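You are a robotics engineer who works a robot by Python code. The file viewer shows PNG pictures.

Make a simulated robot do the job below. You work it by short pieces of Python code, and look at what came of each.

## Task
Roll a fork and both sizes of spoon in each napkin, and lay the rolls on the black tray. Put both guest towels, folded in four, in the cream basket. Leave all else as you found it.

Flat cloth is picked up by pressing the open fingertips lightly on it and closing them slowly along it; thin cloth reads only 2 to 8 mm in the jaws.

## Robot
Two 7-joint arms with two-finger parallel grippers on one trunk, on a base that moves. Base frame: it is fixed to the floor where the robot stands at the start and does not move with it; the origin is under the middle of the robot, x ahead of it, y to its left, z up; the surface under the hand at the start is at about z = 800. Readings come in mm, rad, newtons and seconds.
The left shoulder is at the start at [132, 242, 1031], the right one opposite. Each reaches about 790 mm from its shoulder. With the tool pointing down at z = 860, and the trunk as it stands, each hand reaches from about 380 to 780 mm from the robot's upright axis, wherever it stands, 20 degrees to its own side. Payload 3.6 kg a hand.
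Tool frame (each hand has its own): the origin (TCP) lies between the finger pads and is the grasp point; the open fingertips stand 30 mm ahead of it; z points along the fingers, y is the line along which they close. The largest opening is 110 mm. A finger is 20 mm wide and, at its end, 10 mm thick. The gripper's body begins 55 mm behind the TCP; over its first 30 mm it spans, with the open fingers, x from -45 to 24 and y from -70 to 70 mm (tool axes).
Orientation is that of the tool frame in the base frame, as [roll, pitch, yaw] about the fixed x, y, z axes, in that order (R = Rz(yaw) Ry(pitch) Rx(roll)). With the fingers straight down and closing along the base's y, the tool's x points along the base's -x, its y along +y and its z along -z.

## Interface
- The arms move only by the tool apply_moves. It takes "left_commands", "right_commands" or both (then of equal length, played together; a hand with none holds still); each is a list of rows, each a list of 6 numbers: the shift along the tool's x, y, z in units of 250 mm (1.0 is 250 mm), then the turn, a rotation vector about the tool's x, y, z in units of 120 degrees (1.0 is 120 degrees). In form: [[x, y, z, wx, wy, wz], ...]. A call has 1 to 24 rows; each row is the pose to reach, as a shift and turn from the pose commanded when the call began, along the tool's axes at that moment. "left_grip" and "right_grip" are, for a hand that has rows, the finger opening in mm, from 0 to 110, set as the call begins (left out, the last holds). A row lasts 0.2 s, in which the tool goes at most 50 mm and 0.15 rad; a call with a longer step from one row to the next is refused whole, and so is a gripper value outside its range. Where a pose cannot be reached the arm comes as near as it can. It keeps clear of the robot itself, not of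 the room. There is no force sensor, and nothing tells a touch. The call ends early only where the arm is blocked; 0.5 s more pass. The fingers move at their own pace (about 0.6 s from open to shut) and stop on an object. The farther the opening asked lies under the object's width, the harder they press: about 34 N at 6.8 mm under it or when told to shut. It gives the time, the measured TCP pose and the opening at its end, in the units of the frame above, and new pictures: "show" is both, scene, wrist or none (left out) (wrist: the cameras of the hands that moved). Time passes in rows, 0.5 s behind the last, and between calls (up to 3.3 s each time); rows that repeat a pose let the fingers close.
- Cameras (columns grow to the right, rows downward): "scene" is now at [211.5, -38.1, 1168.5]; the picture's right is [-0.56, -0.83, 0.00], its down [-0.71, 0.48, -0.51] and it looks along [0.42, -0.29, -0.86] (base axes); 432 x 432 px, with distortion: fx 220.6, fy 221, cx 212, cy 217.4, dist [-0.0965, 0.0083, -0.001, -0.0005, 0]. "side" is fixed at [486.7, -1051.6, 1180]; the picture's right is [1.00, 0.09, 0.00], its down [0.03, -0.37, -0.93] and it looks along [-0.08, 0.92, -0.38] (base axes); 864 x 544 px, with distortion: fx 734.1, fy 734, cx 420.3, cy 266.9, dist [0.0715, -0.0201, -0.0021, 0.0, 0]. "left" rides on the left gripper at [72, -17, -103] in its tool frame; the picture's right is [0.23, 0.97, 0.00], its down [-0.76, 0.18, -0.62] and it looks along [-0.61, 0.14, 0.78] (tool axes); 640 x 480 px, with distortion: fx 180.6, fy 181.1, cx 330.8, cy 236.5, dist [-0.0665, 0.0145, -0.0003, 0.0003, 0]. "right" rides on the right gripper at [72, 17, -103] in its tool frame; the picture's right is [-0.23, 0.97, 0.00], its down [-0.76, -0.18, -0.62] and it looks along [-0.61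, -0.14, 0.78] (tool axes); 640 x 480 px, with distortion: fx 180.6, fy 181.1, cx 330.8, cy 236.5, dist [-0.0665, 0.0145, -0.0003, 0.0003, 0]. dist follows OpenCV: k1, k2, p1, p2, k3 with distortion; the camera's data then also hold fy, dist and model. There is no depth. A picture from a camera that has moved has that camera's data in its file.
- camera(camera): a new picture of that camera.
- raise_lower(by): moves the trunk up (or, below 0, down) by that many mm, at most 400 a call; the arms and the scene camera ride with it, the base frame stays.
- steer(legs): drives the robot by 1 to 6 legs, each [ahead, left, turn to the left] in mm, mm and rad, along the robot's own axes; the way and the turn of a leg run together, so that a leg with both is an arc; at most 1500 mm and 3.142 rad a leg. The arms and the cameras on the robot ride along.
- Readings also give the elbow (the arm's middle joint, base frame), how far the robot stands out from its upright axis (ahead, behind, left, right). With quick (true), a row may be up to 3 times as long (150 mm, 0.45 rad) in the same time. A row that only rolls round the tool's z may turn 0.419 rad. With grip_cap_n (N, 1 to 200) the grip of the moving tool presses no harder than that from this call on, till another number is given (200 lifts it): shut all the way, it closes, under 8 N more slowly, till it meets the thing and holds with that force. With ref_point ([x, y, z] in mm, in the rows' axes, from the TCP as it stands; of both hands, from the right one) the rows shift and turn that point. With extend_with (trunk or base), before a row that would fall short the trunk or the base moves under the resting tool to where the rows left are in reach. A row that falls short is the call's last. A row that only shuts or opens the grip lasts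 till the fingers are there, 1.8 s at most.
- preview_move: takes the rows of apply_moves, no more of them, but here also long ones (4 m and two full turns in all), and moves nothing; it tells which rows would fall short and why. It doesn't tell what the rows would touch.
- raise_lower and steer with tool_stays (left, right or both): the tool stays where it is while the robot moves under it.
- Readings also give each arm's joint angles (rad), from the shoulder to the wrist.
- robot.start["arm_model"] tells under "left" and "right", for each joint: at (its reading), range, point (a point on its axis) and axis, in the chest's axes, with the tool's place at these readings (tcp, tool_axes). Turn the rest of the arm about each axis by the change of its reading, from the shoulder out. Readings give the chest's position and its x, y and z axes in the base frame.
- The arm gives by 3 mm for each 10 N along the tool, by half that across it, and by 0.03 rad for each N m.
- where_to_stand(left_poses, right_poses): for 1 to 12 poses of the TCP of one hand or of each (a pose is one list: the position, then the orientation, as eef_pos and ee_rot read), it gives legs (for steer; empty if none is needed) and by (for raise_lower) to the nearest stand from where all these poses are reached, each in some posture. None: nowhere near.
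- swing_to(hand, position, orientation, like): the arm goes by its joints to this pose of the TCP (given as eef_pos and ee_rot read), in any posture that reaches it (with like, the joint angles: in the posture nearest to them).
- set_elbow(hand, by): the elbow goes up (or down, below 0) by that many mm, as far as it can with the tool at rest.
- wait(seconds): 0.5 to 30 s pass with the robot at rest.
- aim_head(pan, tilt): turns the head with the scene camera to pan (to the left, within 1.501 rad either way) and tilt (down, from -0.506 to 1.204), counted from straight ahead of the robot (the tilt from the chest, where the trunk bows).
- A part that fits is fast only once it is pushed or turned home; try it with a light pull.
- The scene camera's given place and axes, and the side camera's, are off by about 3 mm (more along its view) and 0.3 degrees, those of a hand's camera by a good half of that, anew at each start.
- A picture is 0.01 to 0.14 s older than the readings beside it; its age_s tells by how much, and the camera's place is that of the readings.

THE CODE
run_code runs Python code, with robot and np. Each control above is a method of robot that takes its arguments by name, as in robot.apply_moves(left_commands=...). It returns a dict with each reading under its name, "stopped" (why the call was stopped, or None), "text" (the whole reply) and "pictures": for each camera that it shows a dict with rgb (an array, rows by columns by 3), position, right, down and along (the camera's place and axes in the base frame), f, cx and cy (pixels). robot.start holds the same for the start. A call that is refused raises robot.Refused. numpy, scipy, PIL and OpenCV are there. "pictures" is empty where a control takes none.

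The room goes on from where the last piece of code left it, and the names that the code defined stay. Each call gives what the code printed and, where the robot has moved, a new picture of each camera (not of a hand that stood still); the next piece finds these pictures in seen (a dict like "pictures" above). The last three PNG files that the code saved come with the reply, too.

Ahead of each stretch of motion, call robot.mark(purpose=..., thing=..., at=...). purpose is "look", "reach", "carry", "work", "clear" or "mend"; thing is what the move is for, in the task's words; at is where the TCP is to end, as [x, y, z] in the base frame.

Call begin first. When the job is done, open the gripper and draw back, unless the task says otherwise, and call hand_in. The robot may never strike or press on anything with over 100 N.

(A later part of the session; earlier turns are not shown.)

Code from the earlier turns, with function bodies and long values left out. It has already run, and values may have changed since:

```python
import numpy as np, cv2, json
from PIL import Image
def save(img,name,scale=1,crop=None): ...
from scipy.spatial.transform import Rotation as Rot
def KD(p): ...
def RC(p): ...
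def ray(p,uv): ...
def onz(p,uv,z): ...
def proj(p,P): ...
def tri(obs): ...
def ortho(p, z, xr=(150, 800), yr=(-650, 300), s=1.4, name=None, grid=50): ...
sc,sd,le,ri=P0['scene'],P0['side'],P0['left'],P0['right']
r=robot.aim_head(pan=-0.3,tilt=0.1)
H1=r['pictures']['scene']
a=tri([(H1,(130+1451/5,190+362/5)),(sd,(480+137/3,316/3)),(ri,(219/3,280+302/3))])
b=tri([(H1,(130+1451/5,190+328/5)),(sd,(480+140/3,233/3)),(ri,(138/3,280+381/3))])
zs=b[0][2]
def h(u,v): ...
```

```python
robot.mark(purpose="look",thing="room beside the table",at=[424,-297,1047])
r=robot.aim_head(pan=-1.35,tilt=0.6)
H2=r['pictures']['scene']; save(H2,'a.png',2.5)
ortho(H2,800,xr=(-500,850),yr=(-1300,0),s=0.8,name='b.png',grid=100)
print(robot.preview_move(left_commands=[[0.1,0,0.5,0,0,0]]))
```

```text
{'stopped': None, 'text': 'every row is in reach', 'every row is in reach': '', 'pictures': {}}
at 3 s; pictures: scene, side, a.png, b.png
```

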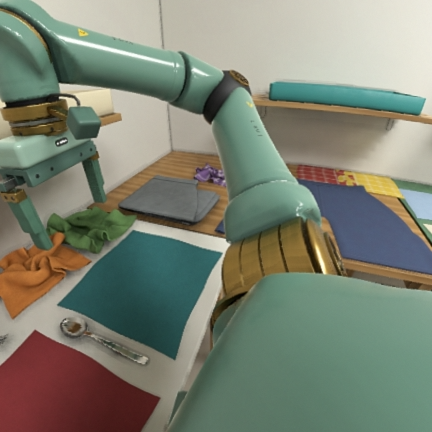

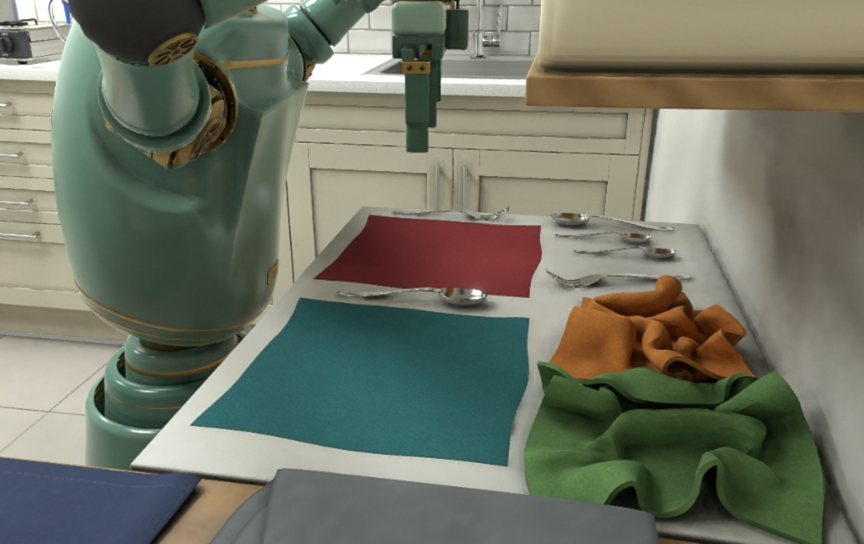

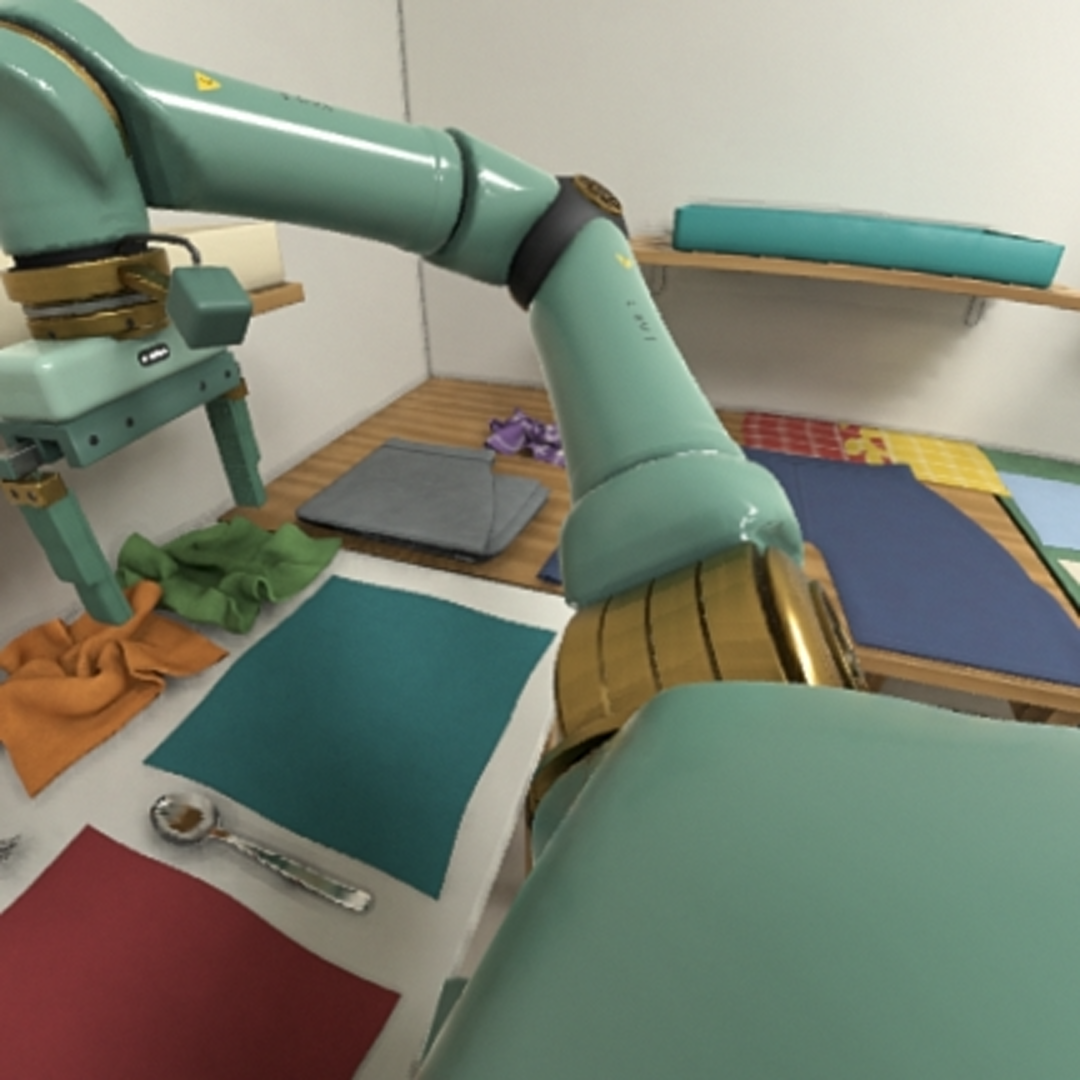

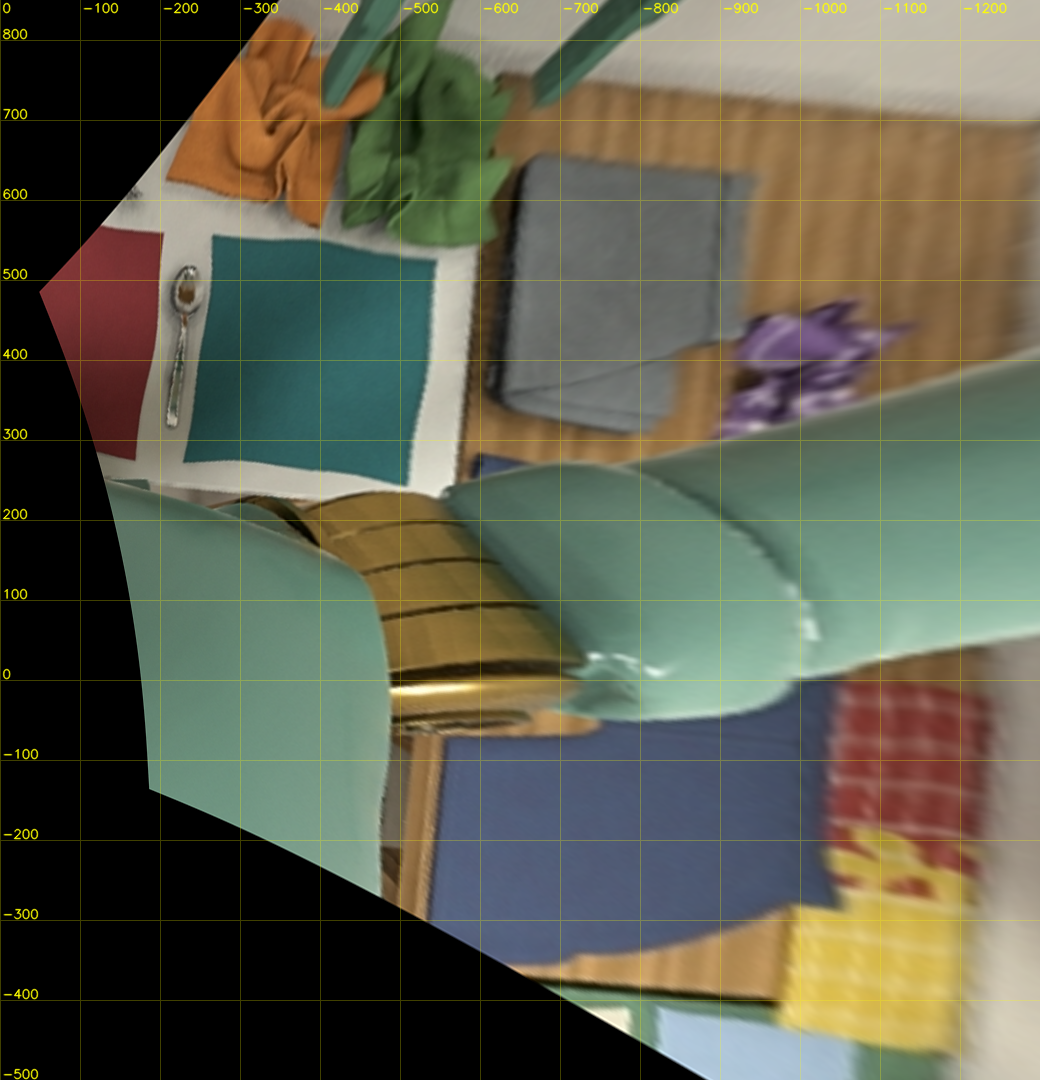

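```python
from scipy.optimize import least_squares
AM=robot.start['arm_model']
TH=np.radians(-5.95)
RT=Rot.from_euler('z',TH).as_matrix()
def T2B(p): return RT@np.array(p,float)
def B2T(p): return np.array(p,float)@RT
ST=dict(r); 
def fk_chest(hand,q):
    m=AM[hand]; R=np.eye(3); t=np.zeros(3); pts=[]
    for i in range(7):
        a=np.array(m['axis'][i]);a/=np.linalg.norm(a);p=np.array(m['point'][i])
        pts.append(R@p+t)
        Ri=Rot.from_rotvec(a*(q[i]-m['at'][i])).as_matrix()
        t=R@(p-Ri@p)+t; R=R@Ri
    return R@np.array(m['tcp'])+t, R@np.array(m['tool_axes']).T, np.array(pts)
def chest_of(st): return np.array(st['chest position']),np.array(st['chest axes']).T
def fk(hand,q,chest):
    c,C=chest; p,R,pts=fk_chest(hand,q)
    return C@p+c,C@R,pts@C.T+c
for hnd in('left','right'):
    p,R,pts=fk(hnd,ST[hnd+'_joint angles'],chest_of(ST)); print(p.round(1),ST[hnd+'_eef_pos']);print(pts.round())
    print(np.linalg.norm(pts[3]-pts[1]),np.linalg.norm(pts[5]-pts[3]),np.linalg.norm(p-pts[5]))
# wrist size from head picture
for uv in [(385,167),(336,205),(411,200)]:
    d=ray(H1,uv)[0];o=H1['position'];w=fk('right',ST['right_joint angles'],chest_of(ST))[2][5]
    t=(w-o)@d; print('miss',np.linalg.norm(o+t*d-w).round(),(o+t*d-w).round())
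def orthoT(p,z,ur=(230,840),vr=(-580,220),s=1.6,name=None,grid=50):
    us=np.arange(ur[1],ur[0],-1/s); vs=np.arange(vr[1],vr[0],-1/s)
    V,U=np.meshgrid(vs,us)
    uv=proj(p,np.stack([U,V,np.full_like(U,z)],-1)@RT.T).astype(np.float32)
    im=cv2.remap(np.ascontiguousarray(p['rgb']),uv[...,0],uv[...,1],cv2.INTER_CUBIC)
    if grid:
        ov=im.copy()
        xs=range(int(np.ceil(ur[0]/grid))*grid,int(ur[1])+1,grid); ys=range(int(np.ceil(vr[0]/grid))*grid,int(vr[1])+1,grid)
        for x in xs:
            r_=int(round((ur[1]-x)*s)); cv2.line(ov,(0,r_),(im.shape[1],r_),(255,255,0),1)
        for y in ys:
            c=int(round((vr[1]-y)*s)); cv2.line(ov,(c,0),(c,im.shape[0]),(255,255,0),1)
        im=cv2.addWeighted(im,0.75,ov,0.25,0)
        for x in xs:
            r_=int(round((ur[1]-x)*s)); cv2.putText(im,str(x),(2,r_-2),0,0.42,(255,255,0),1,cv2.LINE_AA)
        for y in ys:
            c=int(round((vr[1]-y)*s)); cv2.putText(im,str(y),(c+2,12),0,0.42,(255,255,0),1,cv2.LINE_AA)
    if name: Image.fromarray(im).save(name)
    return im
orthoT(sc,805,name='a.png')
save(sd,'b.png',4,(500,190,740,310))
save(sd,'c.png',4,(310,190,550,320))
```

```text
[ 410.4   15.  1025. ] [411.1, 16.1, 1023.4]
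[[ 131.  173. 1032.]
 [ 131.  241. 1032.]
 [ 199.  267. 1090.]
 [ 367.  301. 1229.]
 [ 397.  209. 1237.]
 [ 410.   15. 1215.]
 [ 410.   15. 1160.]]
313.29894197720444 289.5158249417724 190.0754864291979
[ 423.5 -297.6 1049. ] [423.6, -297.0, 1047.4]
[[ 131. -174. 1032.]
 [ 131. -242. 1032.]
 [ 157. -325. 1067.]
 [ 239. -507. 1161.]
 [ 310. -452. 1196.]
 [ 423. -298. 1239.]
 [ 423. -298. 1184.]]
313.31603111194653 289.47778347360463 189.94919142763624
miss 45.0 [-4.  3. 44.]
miss 51.0 [38. 35. -2.]
miss 31.0 [-27. -14.   6.]
at 3 s; pictures: a.png, b.png, c.png
```

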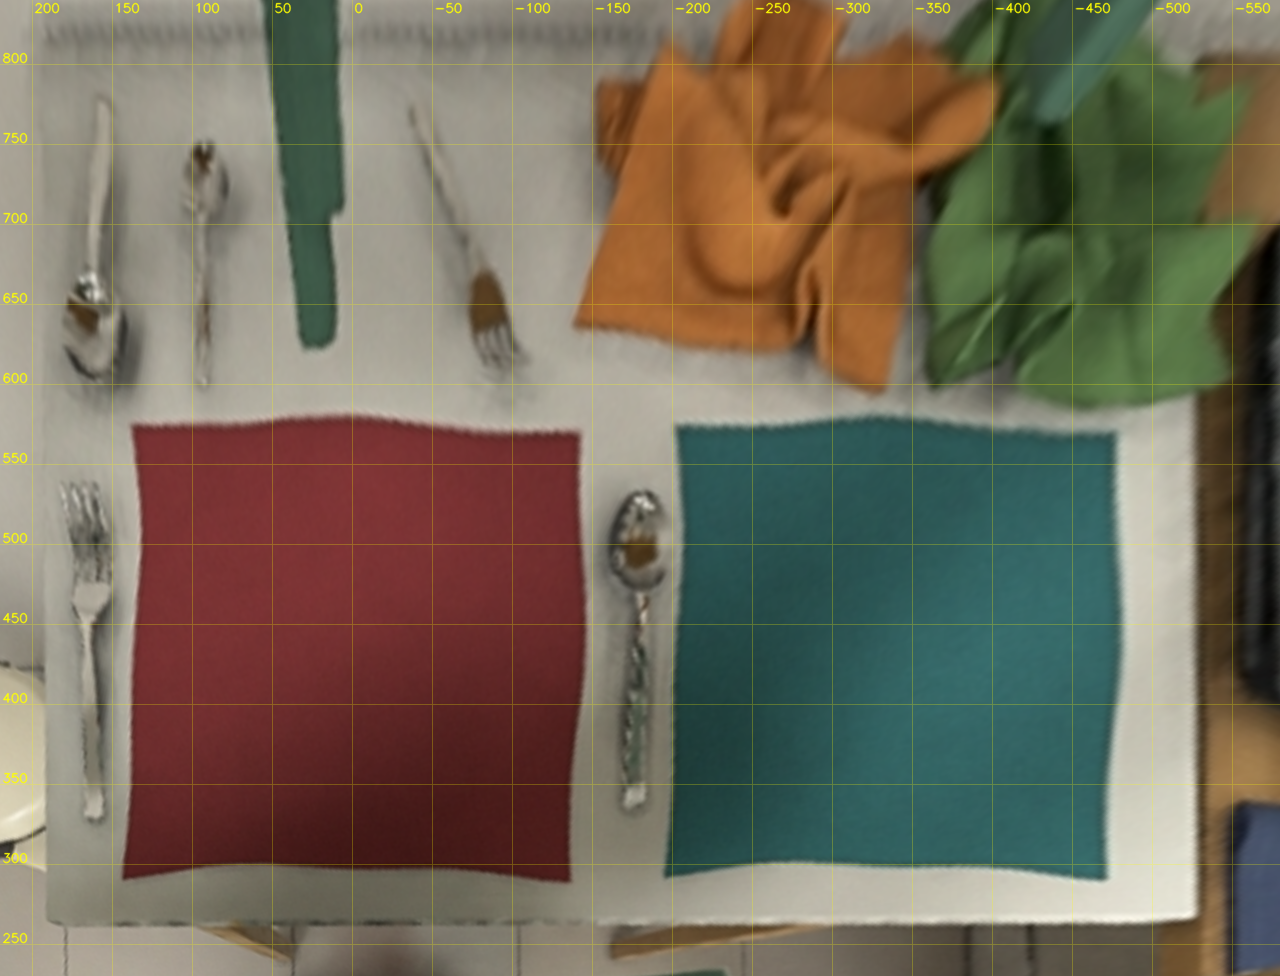

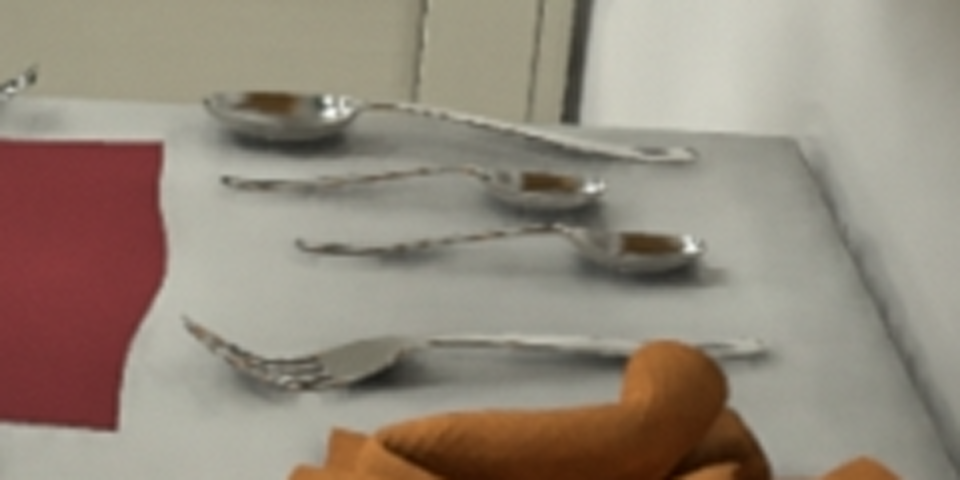

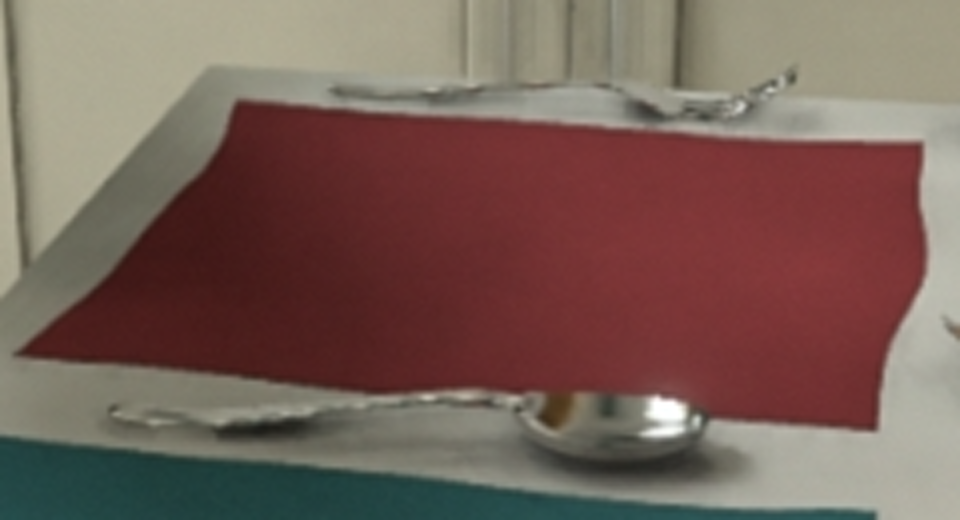

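```python
def Rtool(yaw=180,lean_u=0,lean_v=0):
    # table frame. yaw: direction of tool x (camera side), deg. lean_u>0: fingers point to +u (away); lean_v>0: fingers point to +v (left)
    R=Rot.from_euler('z',yaw,degrees=True).as_matrix()@np.diag([1.,-1,-1])
    return Rot.from_euler('x',lean_v,degrees=True).as_matrix()@Rot.from_euler('y',-lean_u,degrees=True).as_matrix()@R
def rod(a,t):
    K=np.array([[0,-a[2],a[1]],[a[2],0,-a[0]],[-a[1],a[0],0]]);return np.eye(3)+np.sin(t)*K+(1-np.cos(t))*K@K
AX={h_:np.array([np.array(a)/np.linalg.norm(a) for a in AM[h_]['axis']]) for h_ in AM}
def fkj(hand,q):
    m=AM[hand];R=np.eye(3);t=np.zeros(3);pts=[];ax=[]
    for i in range(7):
        a=AX[hand][i];p=np.array(m['point'][i]);pts.append(R@p+t);ax.append(R@a)
        Ri=rod(a,q[i]-m['at'][i]);t=R@(p-Ri@p)+t;R=R@Ri
    p=R@np.array(m['tcp'])+t;pts=np.array(pts);ax=np.array(ax)
    J=np.vstack([np.cross(ax,p-pts).T/300,ax.T])
    return p,R@np.array(m['tool_axes']).T,pts,J
def chestT(u,v,hd=0,dz=0):
    Z=Rot.from_euler('z',hd,degrees=True).as_matrix()
    return np.array([u,v,0])+Z@np.array([116.1,-2,1037.7+dz]), Z@np.array([[0.9496,0,-0.3133],[0,1,0],[0.3133,0,0.9496]]).T
def ik(hand,p,R,chest,q0,it=60):
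    c,C=chest;pc=C.T@(np.array(p,float)-c);Rc=C.T@R
    rg=np.array(AM[hand]['range']);lo,hi=rg[:,0]+0.03,rg[:,1]-0.03;q=np.clip(np.array(q0,float),lo,hi)
    for k in range(it):
        pp,RR,pts,J=fkj(hand,q)
        e=np.r_[(pc-pp)/300,Rot.from_matrix(Rc@RR.T).as_rotvec()]
        if np.linalg.norm(e)<2e-3 and k>5:break
        e*=min(1,0.3/max(np.linalg.norm(e),1e-9))
        g=np.where(q>hi-0.3,(hi-0.3-q),0)+np.where(q<lo+0.3,(lo+0.3-q),0)
        w=np.ones(7)
        for _ in range(3):
            Jw=J*w;Ji=Jw.T@np.linalg.inv(Jw@Jw.T+1e-3*np.eye(6))
            dq=Ji@e+w*((np.eye(7)-Ji@Jw)@(0.3*g))*(k<it-15)
            bad=((q+dq>hi)|(q+dq<lo))&(w>0)
            if not bad.any():break
            w[bad]=0
        q=np.clip(q+dq,lo,hi)
    pp,RR,pts,J=fkj(hand,q)
    return q,np.linalg.norm(pc-pp),np.degrees(Rot.from_matrix(Rc@RR.T).magnitude()),pts@C.T+c
def chain(hand,poses,chest,q0,verbose=True):
    q=np.array(q0);c,C=chest;pp,RR,_,_=fkj(hand,q);pp=C@pp+c;RR=C@RR
    for n,p,R in poses:
        rv=Rot.from_matrix(R@RR.T).as_rotvec();N=max(2,int(np.linalg.norm(rv)/0.3)+1,int(np.linalg.norm(np.array(p)-pp)/80)+1)
        for k in range(1,N+1):
            q,ep,er,pts=ik(hand,pp+(np.array(p)-pp)*k/N,Rot.from_rotvec(rv*k/N).as_matrix()@RR,chest,q,30)
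        pp=np.array(p,float);RR=R
        if verbose:print(f'{hand[0]} {n:14s} err {ep:4.0f} {er:3.0f} q',q.round(1),'elb',pts[3].round(),'wr',pts[5].round())
    return q
qL=np.array(ST['left_joint angles']);qR=np.array(ST['right_joint angles'])
flip=lambda q:np.r_[q[:4],(q[4]+2*np.pi)%(2*np.pi)-np.pi,-q[5],(q[6]+2*np.pi)%(2*np.pi)-np.pi]
ch=chestT(-90,-30)
Lp=[('L2',(690,160,835),Rtool(180,30)),('put',(395,-15,840),Rtool(90,0,-30)),('F1',(440,163,835),Rtool(180)),('putCCW',(395,15,840),Rtool(270)),
    ('S1',(680,92,835),Rtool(180,30)),('putCW',(395,-15,840),Rtool(90,0,-30)),('A',(310,80,830),Rtool(90)),('A2',(430,80,860),Rtool(90,-30)),('B',(550,80,830),Rtool(90,0)),('B2',(330,80,850),Rtool(90,30))]
chain('left',Lp,ch,qL);print();chain('left',Lp,ch,flip(qL));print()
Rp=[('L1',(450,-178,835),Rtool(180)),('putCCW',(395,-330,840),Rtool(270)),('F2',(690,-70,835),Rtool(180,30)),('put',(395,-330,840),Rtool(270,0,30)),('S2',(700,25,835),Rtool(180,30)),('put',(395,-330,840),Rtool(270,0,30)),
   ('A',(310,-80,830),Rtool(270)),('A2',(430,-80,860),Rtool(270,-30)),('B',(550,-80,830),Rtool(270,0)),('B2',(330,-80,850),Rtool(270,30))]
chain('right',Rp,ch,qR);print();chain('right',Rp,ch,flip(qR))
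```

```text
l L2             err    0   0 q [ 1.9  0.4 -1.7  1.   1.6 -1.3  1.1] elb [ 344.  302. 1024.] wr [ 595.  160. 1000.]
l put            err    0   0 q [ 1.8  0.6 -1.6  2.   1.9 -1.2  0.1] elb [ 319.  359. 1010.] wr [ 395.   80. 1005.]
l F1             err    0   0 q [ 2.2  0.7 -2.   1.9  2.2 -1.6  1.6] elb [ 287.  399. 1095.] wr [ 440.  163. 1025.]
l putCCW         err    0   0 q [ 2.7 -0.  -2.5  1.9  2.6 -0.8  2.9] elb [ 285.  191. 1232.] wr [ 395.   15. 1030.]
l S1             err    0   0 q [ 2.1  0.2 -2.1  1.   1.9 -1.1  1.2] elb [ 353.  249. 1072.] wr [ 585.   92. 1000.]
l putCW          err    0   0 q [ 2.1  0.6 -1.9  2.   2.  -0.9  0. ] elb [ 321.  351. 1075.] wr [ 395.   80. 1005.]
l A              err    0   0 q [ 2.4  0.5 -2.1  2.3  2.1 -1.3  0.4] elb [ 304.  337. 1154.] wr [ 310.   80. 1020.]
l A2             err   14   4 q [ 1.9  0.4 -1.6  1.5  2.7 -2.1  0.2] elb [ 339.  317. 1033.] wr [ 509.   83. 1017.]
l B              err    0   0 q [ 1.8  0.3 -1.5  1.2  2.1 -2.  -0. ] elb [ 347.  287. 1009.] wr [ 550.   80. 1020.]
l B2             err   67   8 q [ 2.2  0.4 -1.9  2.2  1.8 -1.8  0.9] elb [ 336.  302. 1101.] wr [ 307.   25. 1021.]

l L2             err    0   0 q [ 2.   0.4 -1.9  1.  -2.   1.1 -2.7] elb [ 345.  297. 1050.] wr [ 595.  160. 1000.]
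l put            err   32   8 q [ 2.3  0.4 -2.2  2.2 -1.9  0.6 -3. ] elb [ 320.  320. 1132.] wr [345.  71. 985.]
l F1             err    0   0 q [ 2.4  0.6 -2.3  1.9 -1.6  1.3 -2.5] elb [ 285.  375. 1146.] wr [ 440.  163. 1025.]
l putCCW         err    0   0 q [ 2.3  0.3 -2.1  1.9 -1.6  1.3 -0.5] elb [ 329.  272. 1147.] wr [ 395.   15. 1030.]
l S1             err    0   0 q [ 2.1  0.2 -2.2  1.  -1.7  1.  -2.5] elb [ 352.  241. 1084.] wr [ 585.   92. 1000.]
l putCW          err   36   9 q [ 2.3  0.4 -2.2  2.2 -2.   0.6 -2.9] elb [ 321.  317. 1133.] wr [338.  70. 984.]
l A              err   47   9 q [ 2.4  0.3 -2.2  2.5 -2.   1.1 -2.9] elb [ 314.  289. 1171.] wr [ 248.   65. 1000.]
l A2             err  151  34 q [ 2.4  0.3 -2.2  2.3 -1.7  0.9 -2.9] elb [ 314.  285. 1172.] wr [ 299.   48. 1006.]
l B              err  136  30 q [ 2.4  0.3 -2.2  2.1 -2.1  1.1 -2.9] elb [ 314.  286. 1172.] wr [ 353.   42. 1020.]
l B2             err   39   4 q [ 2.7  0.2 -2.3  2.4 -2.1  1.  -2.8] elb [ 278.  236. 1239.] wr [ 277.   49. 1018.]

r L1             err    0   0 q [ 2.1  0.6 -1.9  1.8 -1.9  1.6 -2.4] elb [ 313. -424. 1093.] wr [ 450. -178. 1025.]
r putCCW         err  148  44 q [ 2.2  0.8 -2.   2.5 -2.4  1.6 -2.7] elb [ 281. -470. 1092.] wr [ 280. -192. 1010.]
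r F2             err    0   0 q [ 2.  -0.1 -2.2  0.6 -1.6  1.1 -2.6] elb [ 351. -214. 1058.] wr [ 595.  -70. 1000.]
r put            err  151  29 q [ 2.3  1.  -2.3  2.5 -2.5  0.9 -2.8] elb [ 227. -521. 1092.] wr [ 289. -261.  980.]
r S2             err   33   4 q [ 2.  -0.3 -2.4  0.5 -1.3  1.  -2.7] elb [ 335. -157. 1049.] wr [ 577.   -6. 1003.]
r put            err  143  26 q [ 2.2  1.  -2.3  2.4 -2.5  0.8 -2.9] elb [ 218. -532. 1072.] wr [ 295. -282.  947.]
r A              err   30   8 q [ 2.6  0.1 -2.3  2.4 -1.7  0.7 -2.9] elb [ 292. -293. 1223.] wr [ 275. -111.  999.]
r A2             err  146  33 q [ 2.2  0.4 -1.8  2.2 -1.7  1.3 -3. ] elb [ 334. -355. 1121.] wr [ 312.  -73. 1058.]
r B              err  155  26 q [ 2.6 -0.2 -2.5  1.9 -1.4  0.2 -3. ] elb [ 282. -198. 1222.] wr [374. -52. 990.]
r B2             err    0   0 q [ 2.8 -0.1 -2.3  2.4 -2.1  0.9 -2.5] elb [ 250. -227. 1264.] wr [ 235.  -80. 1015.]

r L1             err    0   0 q [ 2.1  0.6 -1.8  1.8  2.2 -1.6  1.7] elb [ 313. -428. 1078.] wr [ 450. -178. 1025.]
r putCCW         err    0   0 q [ 1.9  1.1 -1.6  2.1  2.2 -1.9 -0. ] elb [ 201. -545. 1034.] wr [ 395. -330. 1030.]
r F2             err    0   0 q [ 1.8 -0.  -1.6  0.6  1.6 -1.3  1.2] elb [ 354. -230. 1016.] wr [ 595.  -70. 1000.]
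r put            err    0   0 q [ 1.7  1.3 -1.4  2.   2.4 -1.5 -0.6] elb [ 145. -570. 1015.] wr [ 395. -425. 1005.]
r S2             err   30   3 q [ 1.8 -0.3 -1.6  0.5  1.5 -1.3  1.2] elb [ 338. -166. 1012.] wr [572.   3. 997.]
r put            err    0   0 q [ 1.6  1.3 -1.3  2.   2.4 -1.5 -0.6] elb [ 144. -570. 1010.] wr [ 395. -425. 1005.]
r A              err    0   0 q [ 1.9  0.4 -1.7  2.2  2.1 -1.8  0.8] elb [ 343. -367. 1042.] wr [ 310.  -80. 1020.]
r A2             err   12   3 q [ 1.7  0.2 -1.4  1.3  2.8 -2.5  0.5] elb [ 352. -319.  993.] wr [ 528.  -91. 1024.]
r B              err    0   0 q [ 1.6  0.1 -1.   1.1  1.9 -2.4  0.2] elb [ 347. -275.  951.] wr [ 550.  -80. 1020.]
r B2             err    0   0 q [ 1.7  0.3 -1.5  2.4  2.  -2.5  1.4] elb [ 345. -346.  980.] wr [ 235.  -80. 1015.]
at 3 s; pictures: none, as the robot has not moved
```

```python
for uu in (-65,-100):
    ch=chestT(uu,-5);print('stand',uu)
    Lp=[('F1',(440,163,835),Rtool(180)),('put',(400,-15,840),Rtool(90)),
        ('S1',(680,92,835),Rtool(180,25)),('putCW',(400,-15,840),Rtool(90,0,-25)),('A',(312,80,830),Rtool(90)),('A2',(430,80,860),Rtool(90,-25)),('B',(550,80,830),Rtool(90,0)),('B1',(430,80,960),Rtool(90,15)),('B2',(330,80,850),Rtool(90,25))]
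    chain('left',Lp,ch,qL);print()
    Rp=[('mid',(450,-230,950),Rtool(90)),('L1',(450,-178,835),Rtool(0)),('put',(400,-15,840),Rtool(-90)),
       ('A',(312,-80,830),Rtool(270)),('A2',(430,-80,860),Rtool(270,-25)),('B',(550,-80,830),Rtool(270,0)),('B1',(430,-80,960),Rtool(270,15)),('B2',(330,-80,850),Rtool(270,25))]
    chain('right',Rp,ch,qR);print()
def onv(p,uv,v):
    d=B2T(ray(p,uv)[0]);o=B2T(p['position']);return (o+d*(v-o[1])/d[1]).round(1)
cb=lambda u,v:(500+u/4-.375,190+v/4-.375); cc=lambda u,v:(310+u/4-.375,190+v/4-.375)
print('ref',B2T(onz(sd,cb(163,143),801)).round(),B2T(onz(sd,cb(118,430),801)).round(),B2T(onz(sd,cc(237,101),801)).round(),B2T(onz(sd,cc(15,355),801)).round())
for n,f,L in [('L2',cb,[(205,103,160),(385,104,160),(695,153,153)]),('S1',cb,[(222,181,89),(465,168,89),(605,187,89)]),('S2',cb,[(297,244,24),(550,228,24),(705,246,24)]),
   ('F2',cb,[(185,318,-92),(470,341,-72),(768,347,-40)]),('F1',cc,[(330,90,157),(580,85,160),(795,68,162)]),('L1',cc,[(110,412,-179),(470,396,-183),(710,415,-183)])]:
    print(n,[onv(sd,f(a,b),v) for a,b,v in L])
```

```text
stand -65
l F1             err    0   0 q [ 2.1  0.7 -1.9  2.   2.2 -1.6  1.7] elb [ 318.  420. 1081.] wr [ 440.  163. 1025.]
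l put            err    0   0 q [ 1.9  0.2 -1.6  1.8  2.2 -1.8  0.6] elb [ 380.  274. 1042.] wr [ 400.  -15. 1030.]
l S1             err    0   0 q [ 1.9  0.2 -1.6  1.   1.7 -1.5  1.3] elb [ 379.  279. 1022.] wr [ 600.   92. 1007.]
l putCW          err    0   0 q [ 1.8  0.5 -1.5  2.   1.9 -1.4  0.4] elb [358. 352. 999.] wr [ 400.   65. 1012.]
l A              err    0   0 q [ 2.   0.5 -1.7  2.3  2.1 -1.7  0.8] elb [ 353.  363. 1065.] wr [ 312.   80. 1020.]
l A2             err    0   0 q [ 2.   0.4 -1.7  1.6  2.7 -2.   0.2] elb [ 366.  329. 1064.] wr [ 510.   80. 1032.]
l B              err    0   0 q [ 1.9  0.3 -1.6  1.4  2.2 -1.8  0. ] elb [ 374.  309. 1034.] wr [ 550.   80. 1020.]
l B1             err    0   0 q [ 2.3  0.5 -1.6  2.   2.3 -1.9  0.5] elb [ 333.  366. 1139.] wr [ 381.   80. 1144.]
l B2             err   42   5 q [ 2.3  0.3 -1.9  2.3  1.9 -1.6  1. ] elb [ 358.  301. 1135.] wr [ 292.   41. 1026.]

r mid            err    0   0 q [ 2.3  0.8 -1.8  1.9 -1.9  2.  -1.2] elb [ 279. -463. 1122.] wr [ 450. -230. 1140.]
r L1             err    0   0 q [ 1.9  0.7 -1.6  1.9 -2.1  1.8  0.6] elb [ 320. -436. 1039.] wr [ 450. -178. 1025.]
r put            err    0   0 q [ 1.7  0.3 -1.4  1.9 -2.4  2.1  2.4] elb [ 375. -300.  988.] wr [ 400.  -15. 1030.]
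r A              err    0   0 q [ 1.6  0.5 -1.4  2.3 -2.5  2.2  2.6] elb [ 354. -361.  967.] wr [ 312.  -80. 1020.]
r A2             err    0   0 q [ 1.8  0.4 -1.4  1.5 -2.1  2.3  2. ] elb [ 370. -332. 1009.] wr [ 510.  -80. 1032.]
r B              err    0   0 q [ 1.8  0.3 -1.5  1.3 -2.3  2.   1.9] elb [ 376. -311. 1007.] wr [ 550.  -80. 1020.]
r B1             err    0   0 q [ 2.   0.5 -1.3  2.  -2.4  2.2  2.3] elb [ 358. -361. 1079.] wr [ 381.  -80. 1143.]
r B2             err   40   5 q [ 2.   0.3 -1.7  2.3 -2.6  2.1  2.9] elb [ 375. -316. 1052.] wr [ 289.  -41. 1025.]

stand -100
l F1             err    0   0 q [ 2.1  0.7 -1.8  1.8  2.2 -1.7  1.6] elb [ 293.  407. 1075.] wr [ 440.  163. 1025.]
l put            err    0   0 q [ 1.9  0.2 -1.6  1.7  2.2 -1.9  0.5] elb [ 346.  269. 1036.] wr [ 400.  -15. 1030.]
l S1             err    0   0 q [ 1.8  0.1 -1.6  0.7  1.7 -1.4  1.1] elb [ 347.  234. 1017.] wr [ 600.   92. 1007.]
l putCW          err    0   0 q [ 1.7  0.4 -1.5  1.9  1.9 -1.4  0.2] elb [325. 344. 992.] wr [ 400.   65. 1012.]
l A              err    0   0 q [ 2.   0.5 -1.7  2.2  2.1 -1.7  0.7] elb [ 317.  367. 1055.] wr [ 312.   80. 1020.]
l A2             err    0   0 q [ 2.   0.3 -1.7  1.4  2.8 -2.1  0.2] elb [ 337.  311. 1058.] wr [ 510.   80. 1032.]
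l B              err    0   0 q [ 1.9  0.2 -1.6  1.1  2.2 -1.9 -0.1] elb [ 344.  283. 1025.] wr [ 550.   80. 1020.]
l B1             err    0   0 q [ 2.2  0.5 -1.6  1.9  2.2 -1.9  0.4] elb [ 307.  359. 1124.] wr [ 381.   80. 1144.]
l B2             err    0   0 q [ 2.1  0.5 -1.8  2.4  1.8 -1.8  1. ] elb [ 319.  354. 1087.] wr [ 250.   80. 1022.]

r mid            err    0   0 q [ 2.3  0.8 -1.8  1.7 -1.9  2.  -1.3] elb [ 259. -447. 1123.] wr [ 450. -230. 1140.]
r L1             err    0   0 q [ 1.9  0.7 -1.6  1.8 -2.1  1.8  0.5] elb [ 295. -422. 1039.] wr [ 450. -178. 1025.]
r put            err    0   0 q [ 1.7  0.2 -1.4  1.7 -2.4  2.1  2.3] elb [ 342. -296.  991.] wr [ 400.  -15. 1030.]
r A              err    0   0 q [ 1.7  0.5 -1.4  2.2 -2.5  2.2  2.5] elb [ 319. -365.  971.] wr [ 312.  -80. 1020.]
r A2             err    0   0 q [ 1.8  0.3 -1.5  1.4 -2.1  2.3  1.8] elb [ 341. -314. 1019.] wr [ 510.  -80. 1032.]
r B              err    0   0 q [ 1.8  0.2 -1.5  1.1 -2.3  2.   1.8] elb [ 345. -284. 1012.] wr [ 550.  -80. 1020.]
r B1             err    0   0 q [ 2.   0.4 -1.4  1.9 -2.4  2.2  2.2] elb [ 325. -357. 1080.] wr [ 381.  -80. 1143.]
r B2             err    0   0 q [ 1.9  0.5 -1.6  2.4 -2.7  2.1  2.8] elb [ 328. -359. 1030.] wr [ 250.  -80. 1022.]

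ref [572. 130. 801.] [ 569. -151.  801.] [291. 131. 801.] [ 287. -145.  801.]
L2 [array([587.3, 160. , 808.8]), array([657.6, 160. , 812.5]), array([775.6, 153. , 801.5])]
S1 [array([596.1,  89. , 800.8]), array([684.9,  89. , 811.7]), array([735.6,  89. , 807.4])]
S2 [array([624.1,  24. , 801.2]), array([710.4,  24. , 813.2]), array([762.7,  24. , 810. ])]
F2 [array([587.1, -92. , 816.1]), array([678.7, -72. , 806.9]), array([776. , -40. , 799.2])]
F1 [array([324.2, 157. , 799.7]), array([430. , 160. , 807.3]), array([518.2, 162. , 819.1])]
L1 [array([ 329.4, -179. ,  799.1]), array([ 446.1, -183. ,  816. ]), array([ 520. , -183. ,  815.9])]
at 3 s; pictures: none, as the robot has not moved
```

```python
from scipy.ndimage import uniform_filter1d
CMD={}
def meas(hand,st=None):
    st=st or ST
    return B2T(st[hand+'_eef_pos']), RT.T@Rot.from_euler('xyz',st[hand+'_ee_rot']).as_matrix()
def upd(r,sync=False):
    global ST
    ST=dict(r)
    if sync:
        for h_ in('left','right'): CMD[h_]=meas(h_)
    return r
def rep(hands=('left','right')):
    for h_ in hands:
        p,R=meas(h_);c=CMD.get(h_,(p,R))
        print(h_,'T',p.round(1),'d',(p-c[0]).round(1),'da %.1f'%np.degrees(Rot.from_matrix(R@c[1].T).magnitude()),'grip',ST[h_+'_grip_width'],'q',np.round(ST[h_+'_joint angles'],2),'elb',B2T(ST[h_+'_elbow']).round())
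    if ST.get('stopped'): print('STOPPED',ST['stopped'])
def plan(W,ref,smooth=1.2):
    # W: hand -> list of (pos,R[,mm per row]); returns hand -> list of (pos,R), one per row
    n=len(next(iter(W.values())));dur=[]
    seq={h_:[ref[h_]]+[(np.array(w[0],float),w[1]) for w in W[h_]] for h_ in W}
    for i in range(n):
        d=0.3
        for h_ in W:
            a,b=seq[h_][i],seq[h_][i+1];v=W[h_][i][2] if len(W[h_][i])>2 else 44
            d=max(d,np.linalg.norm(b[0]-a[0])/v,Rot.from_matrix(b[1]@a[1].T).magnitude()/0.138)
        dur.append(d)
    t=np.r_[0,np.cumsum(dur)];N=int(np.ceil(t[-1]+smooth-1e-6));t=t*(N-smooth)/t[-1]+smooth/2
    F=20;tt=np.arange(-2*F,(N+2)*F+1)/F;out={}
    from scipy.spatial.transform import Slerp
    for h_ in W:
        Pp=np.array([s_[0] for s_ in seq[h_]]);tc=np.clip(tt,t[0],t[-1])
        pos=np.stack([np.interp(tc,t,Pp[:,k]) for k in range(3)],1)
        q=Slerp(t,Rot.from_matrix([s_[1] for s_ in seq[h_]]))(tc).as_quat()
        for k in range(1,len(q)):
            if q[k]@q[k-1]<0:q[k]*=-1
        w=max(1,int(smooth*F)//2*2-1)
        pos=uniform_filter1d(pos,w,axis=0,mode='nearest');q=uniform_filter1d(q,w,axis=0,mode='nearest')
        out[h_]=[(pos[(k+2)*F],Rot.from_quat(q[(k+2)*F]).as_matrix()) for k in range(1,N+1)]
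        out[h_][-1]=seq[h_][-1]
    return out
def torows(ref,L):
    p0,R0=ref
    return [[float(x) for x in np.r_[R0.T@(p-p0)/250,Rot.from_matrix(R0.T@R).as_rotvec()/np.radians(120)]] for p,R in L]
def go(left=None,right=None,lg=None,rg=None,contact=False,show=None,cap=None,dry=False,smooth=1.2,hold=0,quiet=False):
    W={h_:w for h_,w in(('left',left),('right',right)) if w is not None}
    ref={h_:(CMD[h_] if contact else meas(h_)) for h_ in W}
    PL=plan(W,ref,smooth)
    for h_ in W: PL[h_]+= [PL[h_][-1]]*hold
    N=len(next(iter(PL.values())))
    if dry:
        idx=np.unique(np.linspace(0,N-1,min(N,24)).round().astype(int))
        print(N,'rows;',robot.preview_move(**{h_+'_commands':torows(ref[h_],[PL[h_][i] for i in idx]) for h_ in W})['text']);return PL
    nch=int(np.ceil(N/24));cuts=np.linspace(0,N,nch+1).round().astype(int)
    for a,b in zip(cuts[:-1],cuts[1:]):
        kw={h_+'_commands':torows(ref[h_],PL[h_][a:b]) for h_ in W}
        if a==0:
            if lg is not None:kw['left_grip']=float(lg)
            if rg is not None:kw['right_grip']=float(rg)
            if cap is not None:kw['grip_cap_n']=cap
        if show and b==N:kw['show']=show
        r=upd(robot.apply_moves(**kw))
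        for h_ in W: CMD[h_]=ref[h_]=PL[h_][b-1]
        off=max(np.linalg.norm(meas(h_)[0]-CMD[h_][0]) for h_ in W)
        if r['stopped'] or off>12:
            print(r['text']);rep(W);raise RuntimeError('move ended short')
    if not quiet:rep(W)
    return r
def grip(lg=None,rg=None,cap=None,show=None,n=1,quiet=False):
    kw={}
    if lg is not None:kw.update(left_commands=[[0]*6]*n,left_grip=float(lg))
    if rg is not None:kw.update(right_commands=[[0]*6]*n,right_grip=float(rg))
    if cap is not None:kw['grip_cap_n']=cap
    if show:kw['show']=show
    r=upd(robot.apply_moves(**kw))
    if not quiet:rep([h_ for h_,g in(('left',lg),('right',rg)) if g is not None])
    return r
def cam(n): return robot.camera(camera=n)['pictures'][n]
def baseT():
    x,y,hd=ST['robot x, y, heading'];p=B2T([x,y,0]);return p[0],p[1],np.degrees(hd-TH)
def leg_to(u,v,hd=0):
    x,y,h0=ST['robot x, y, heading'];d=T2B([u,v,0])-np.array([x,y,0]);d=Rot.from_euler('z',-h0).apply(d)
    return [float(d[0]),float(d[1]),float(np.radians(hd)+TH-h0)]
lg_=leg_to(-92,-5);print(lg_)
robot.mark(purpose="reach",thing="cutlery and red napkin",at=[320,-25,1024])
r=upd(robot.steer(legs=[lg_]),True);print(r['stopped'],baseT())
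r=upd(robot.aim_head(pan=0.0,tilt=0.72),True);rep()
S1p=r['pictures']['scene'];orthoT(S1p,808,name='a.png')
```

```text
[-88.71556946151334, 3.6411442619638232, -0.10584709049366262]
None (np.float64(-89.86365693708764), np.float64(-2.126772647326866), np.float64(-0.29523996692597276))
left T [ 319.9   14.2 1023. ] d [0. 0. 0.] da 0.0 grip 109.9 q [ 2.6   0.28 -1.71  1.87  2.79 -1.76  2.04] elb [ 277.  301. 1230.]
right T [ 333.  -299.8 1046. ] d [0. 0. 0.] da 0.0 grip 110.0 q [ 2.83  1.09 -1.97  2.05 -1.8   2.24 -3.01] elb [ 146. -505. 1161.]
at 7 s; pictures: scene, right, left, side, a.png
```

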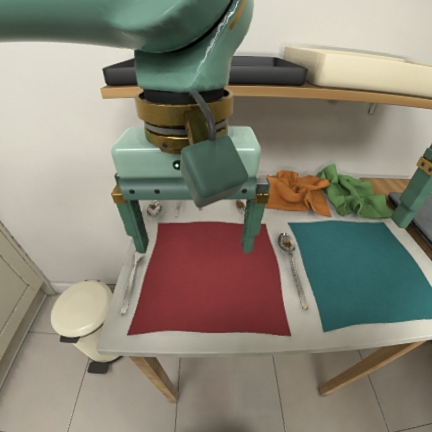

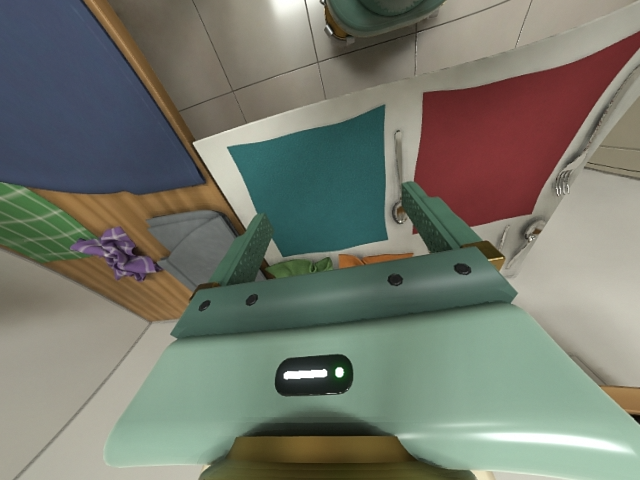

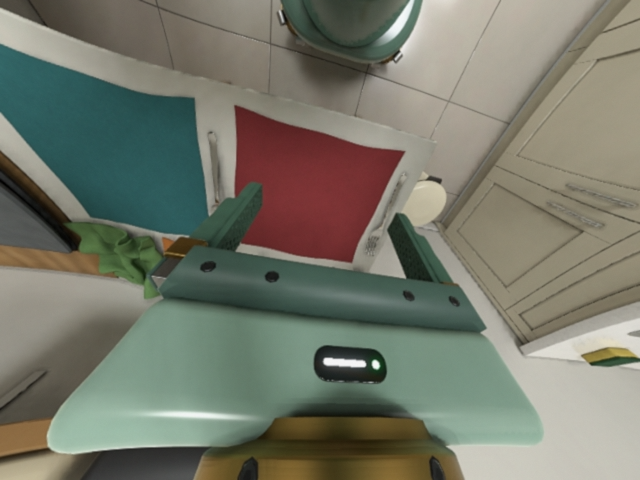

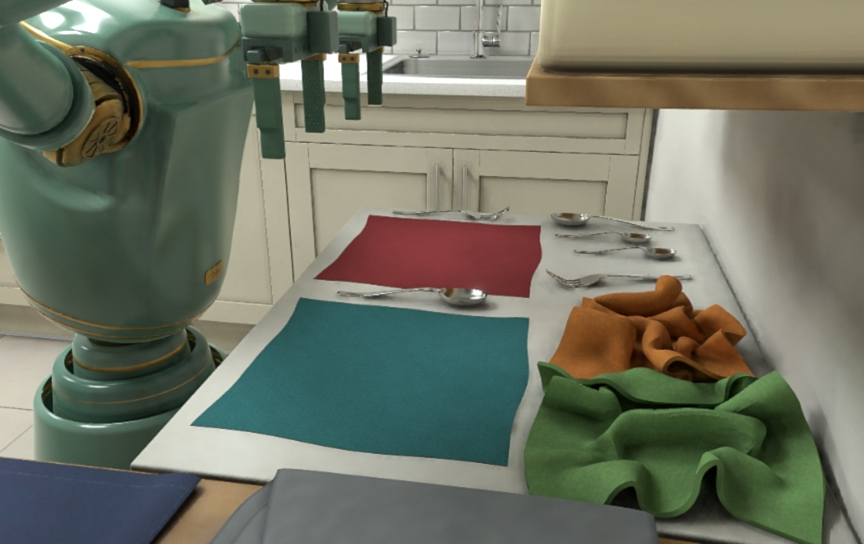

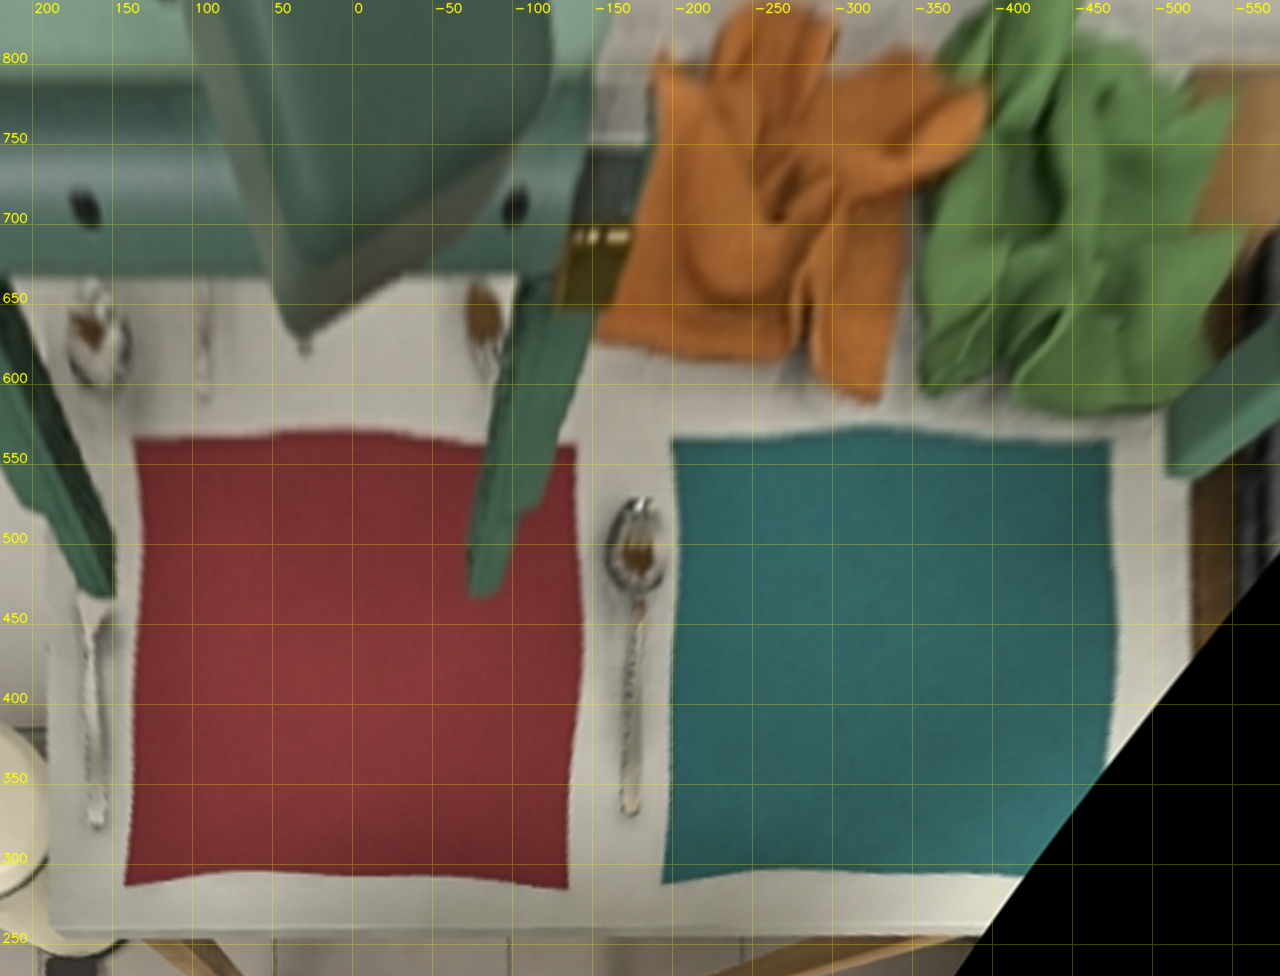

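```python
W=dict(left=[((425,150,925),Rtool(180)),((432,160,875),Rtool(180))],right=[((420,-225,950),Rtool(70)),((445,-180,875),Rtool(0))])
go(**W,dry=True)
robot.mark(purpose="reach",thing="fork and large spoon",at=list(T2B([445,-180,836]).round()))
r=go(**W,lg=34,rg=34,show='both')
pl,pr=r['pictures']['left'],r['pictures']['right']
orthoT(pl,808,ur=(300,560),vr=(40,260),s=3,name='a.png',grid=20);orthoT(pr,812,ur=(300,560),vr=(-290,-70),s=3,name='b.png',grid=20)
```

```text
24 rows; every row is in reach
left T [431.7 161.6 876.5] d [-0.3  1.6  1.5] da 0.3 grip 34.0 q [ 2.2   0.67 -1.85  1.88  2.3  -1.7   1.68] elb [ 294.  412. 1103.]
right T [ 444.8 -178.7  874.6] d [-0.2  1.3 -0.4] da 0.2 grip 33.8 q [ 2.    0.71 -1.61  1.83 -2.1   1.93  0.49] elb [ 292. -424. 1062.]
at 13 s; pictures: scene, right, left, side, a.png, b.png
```

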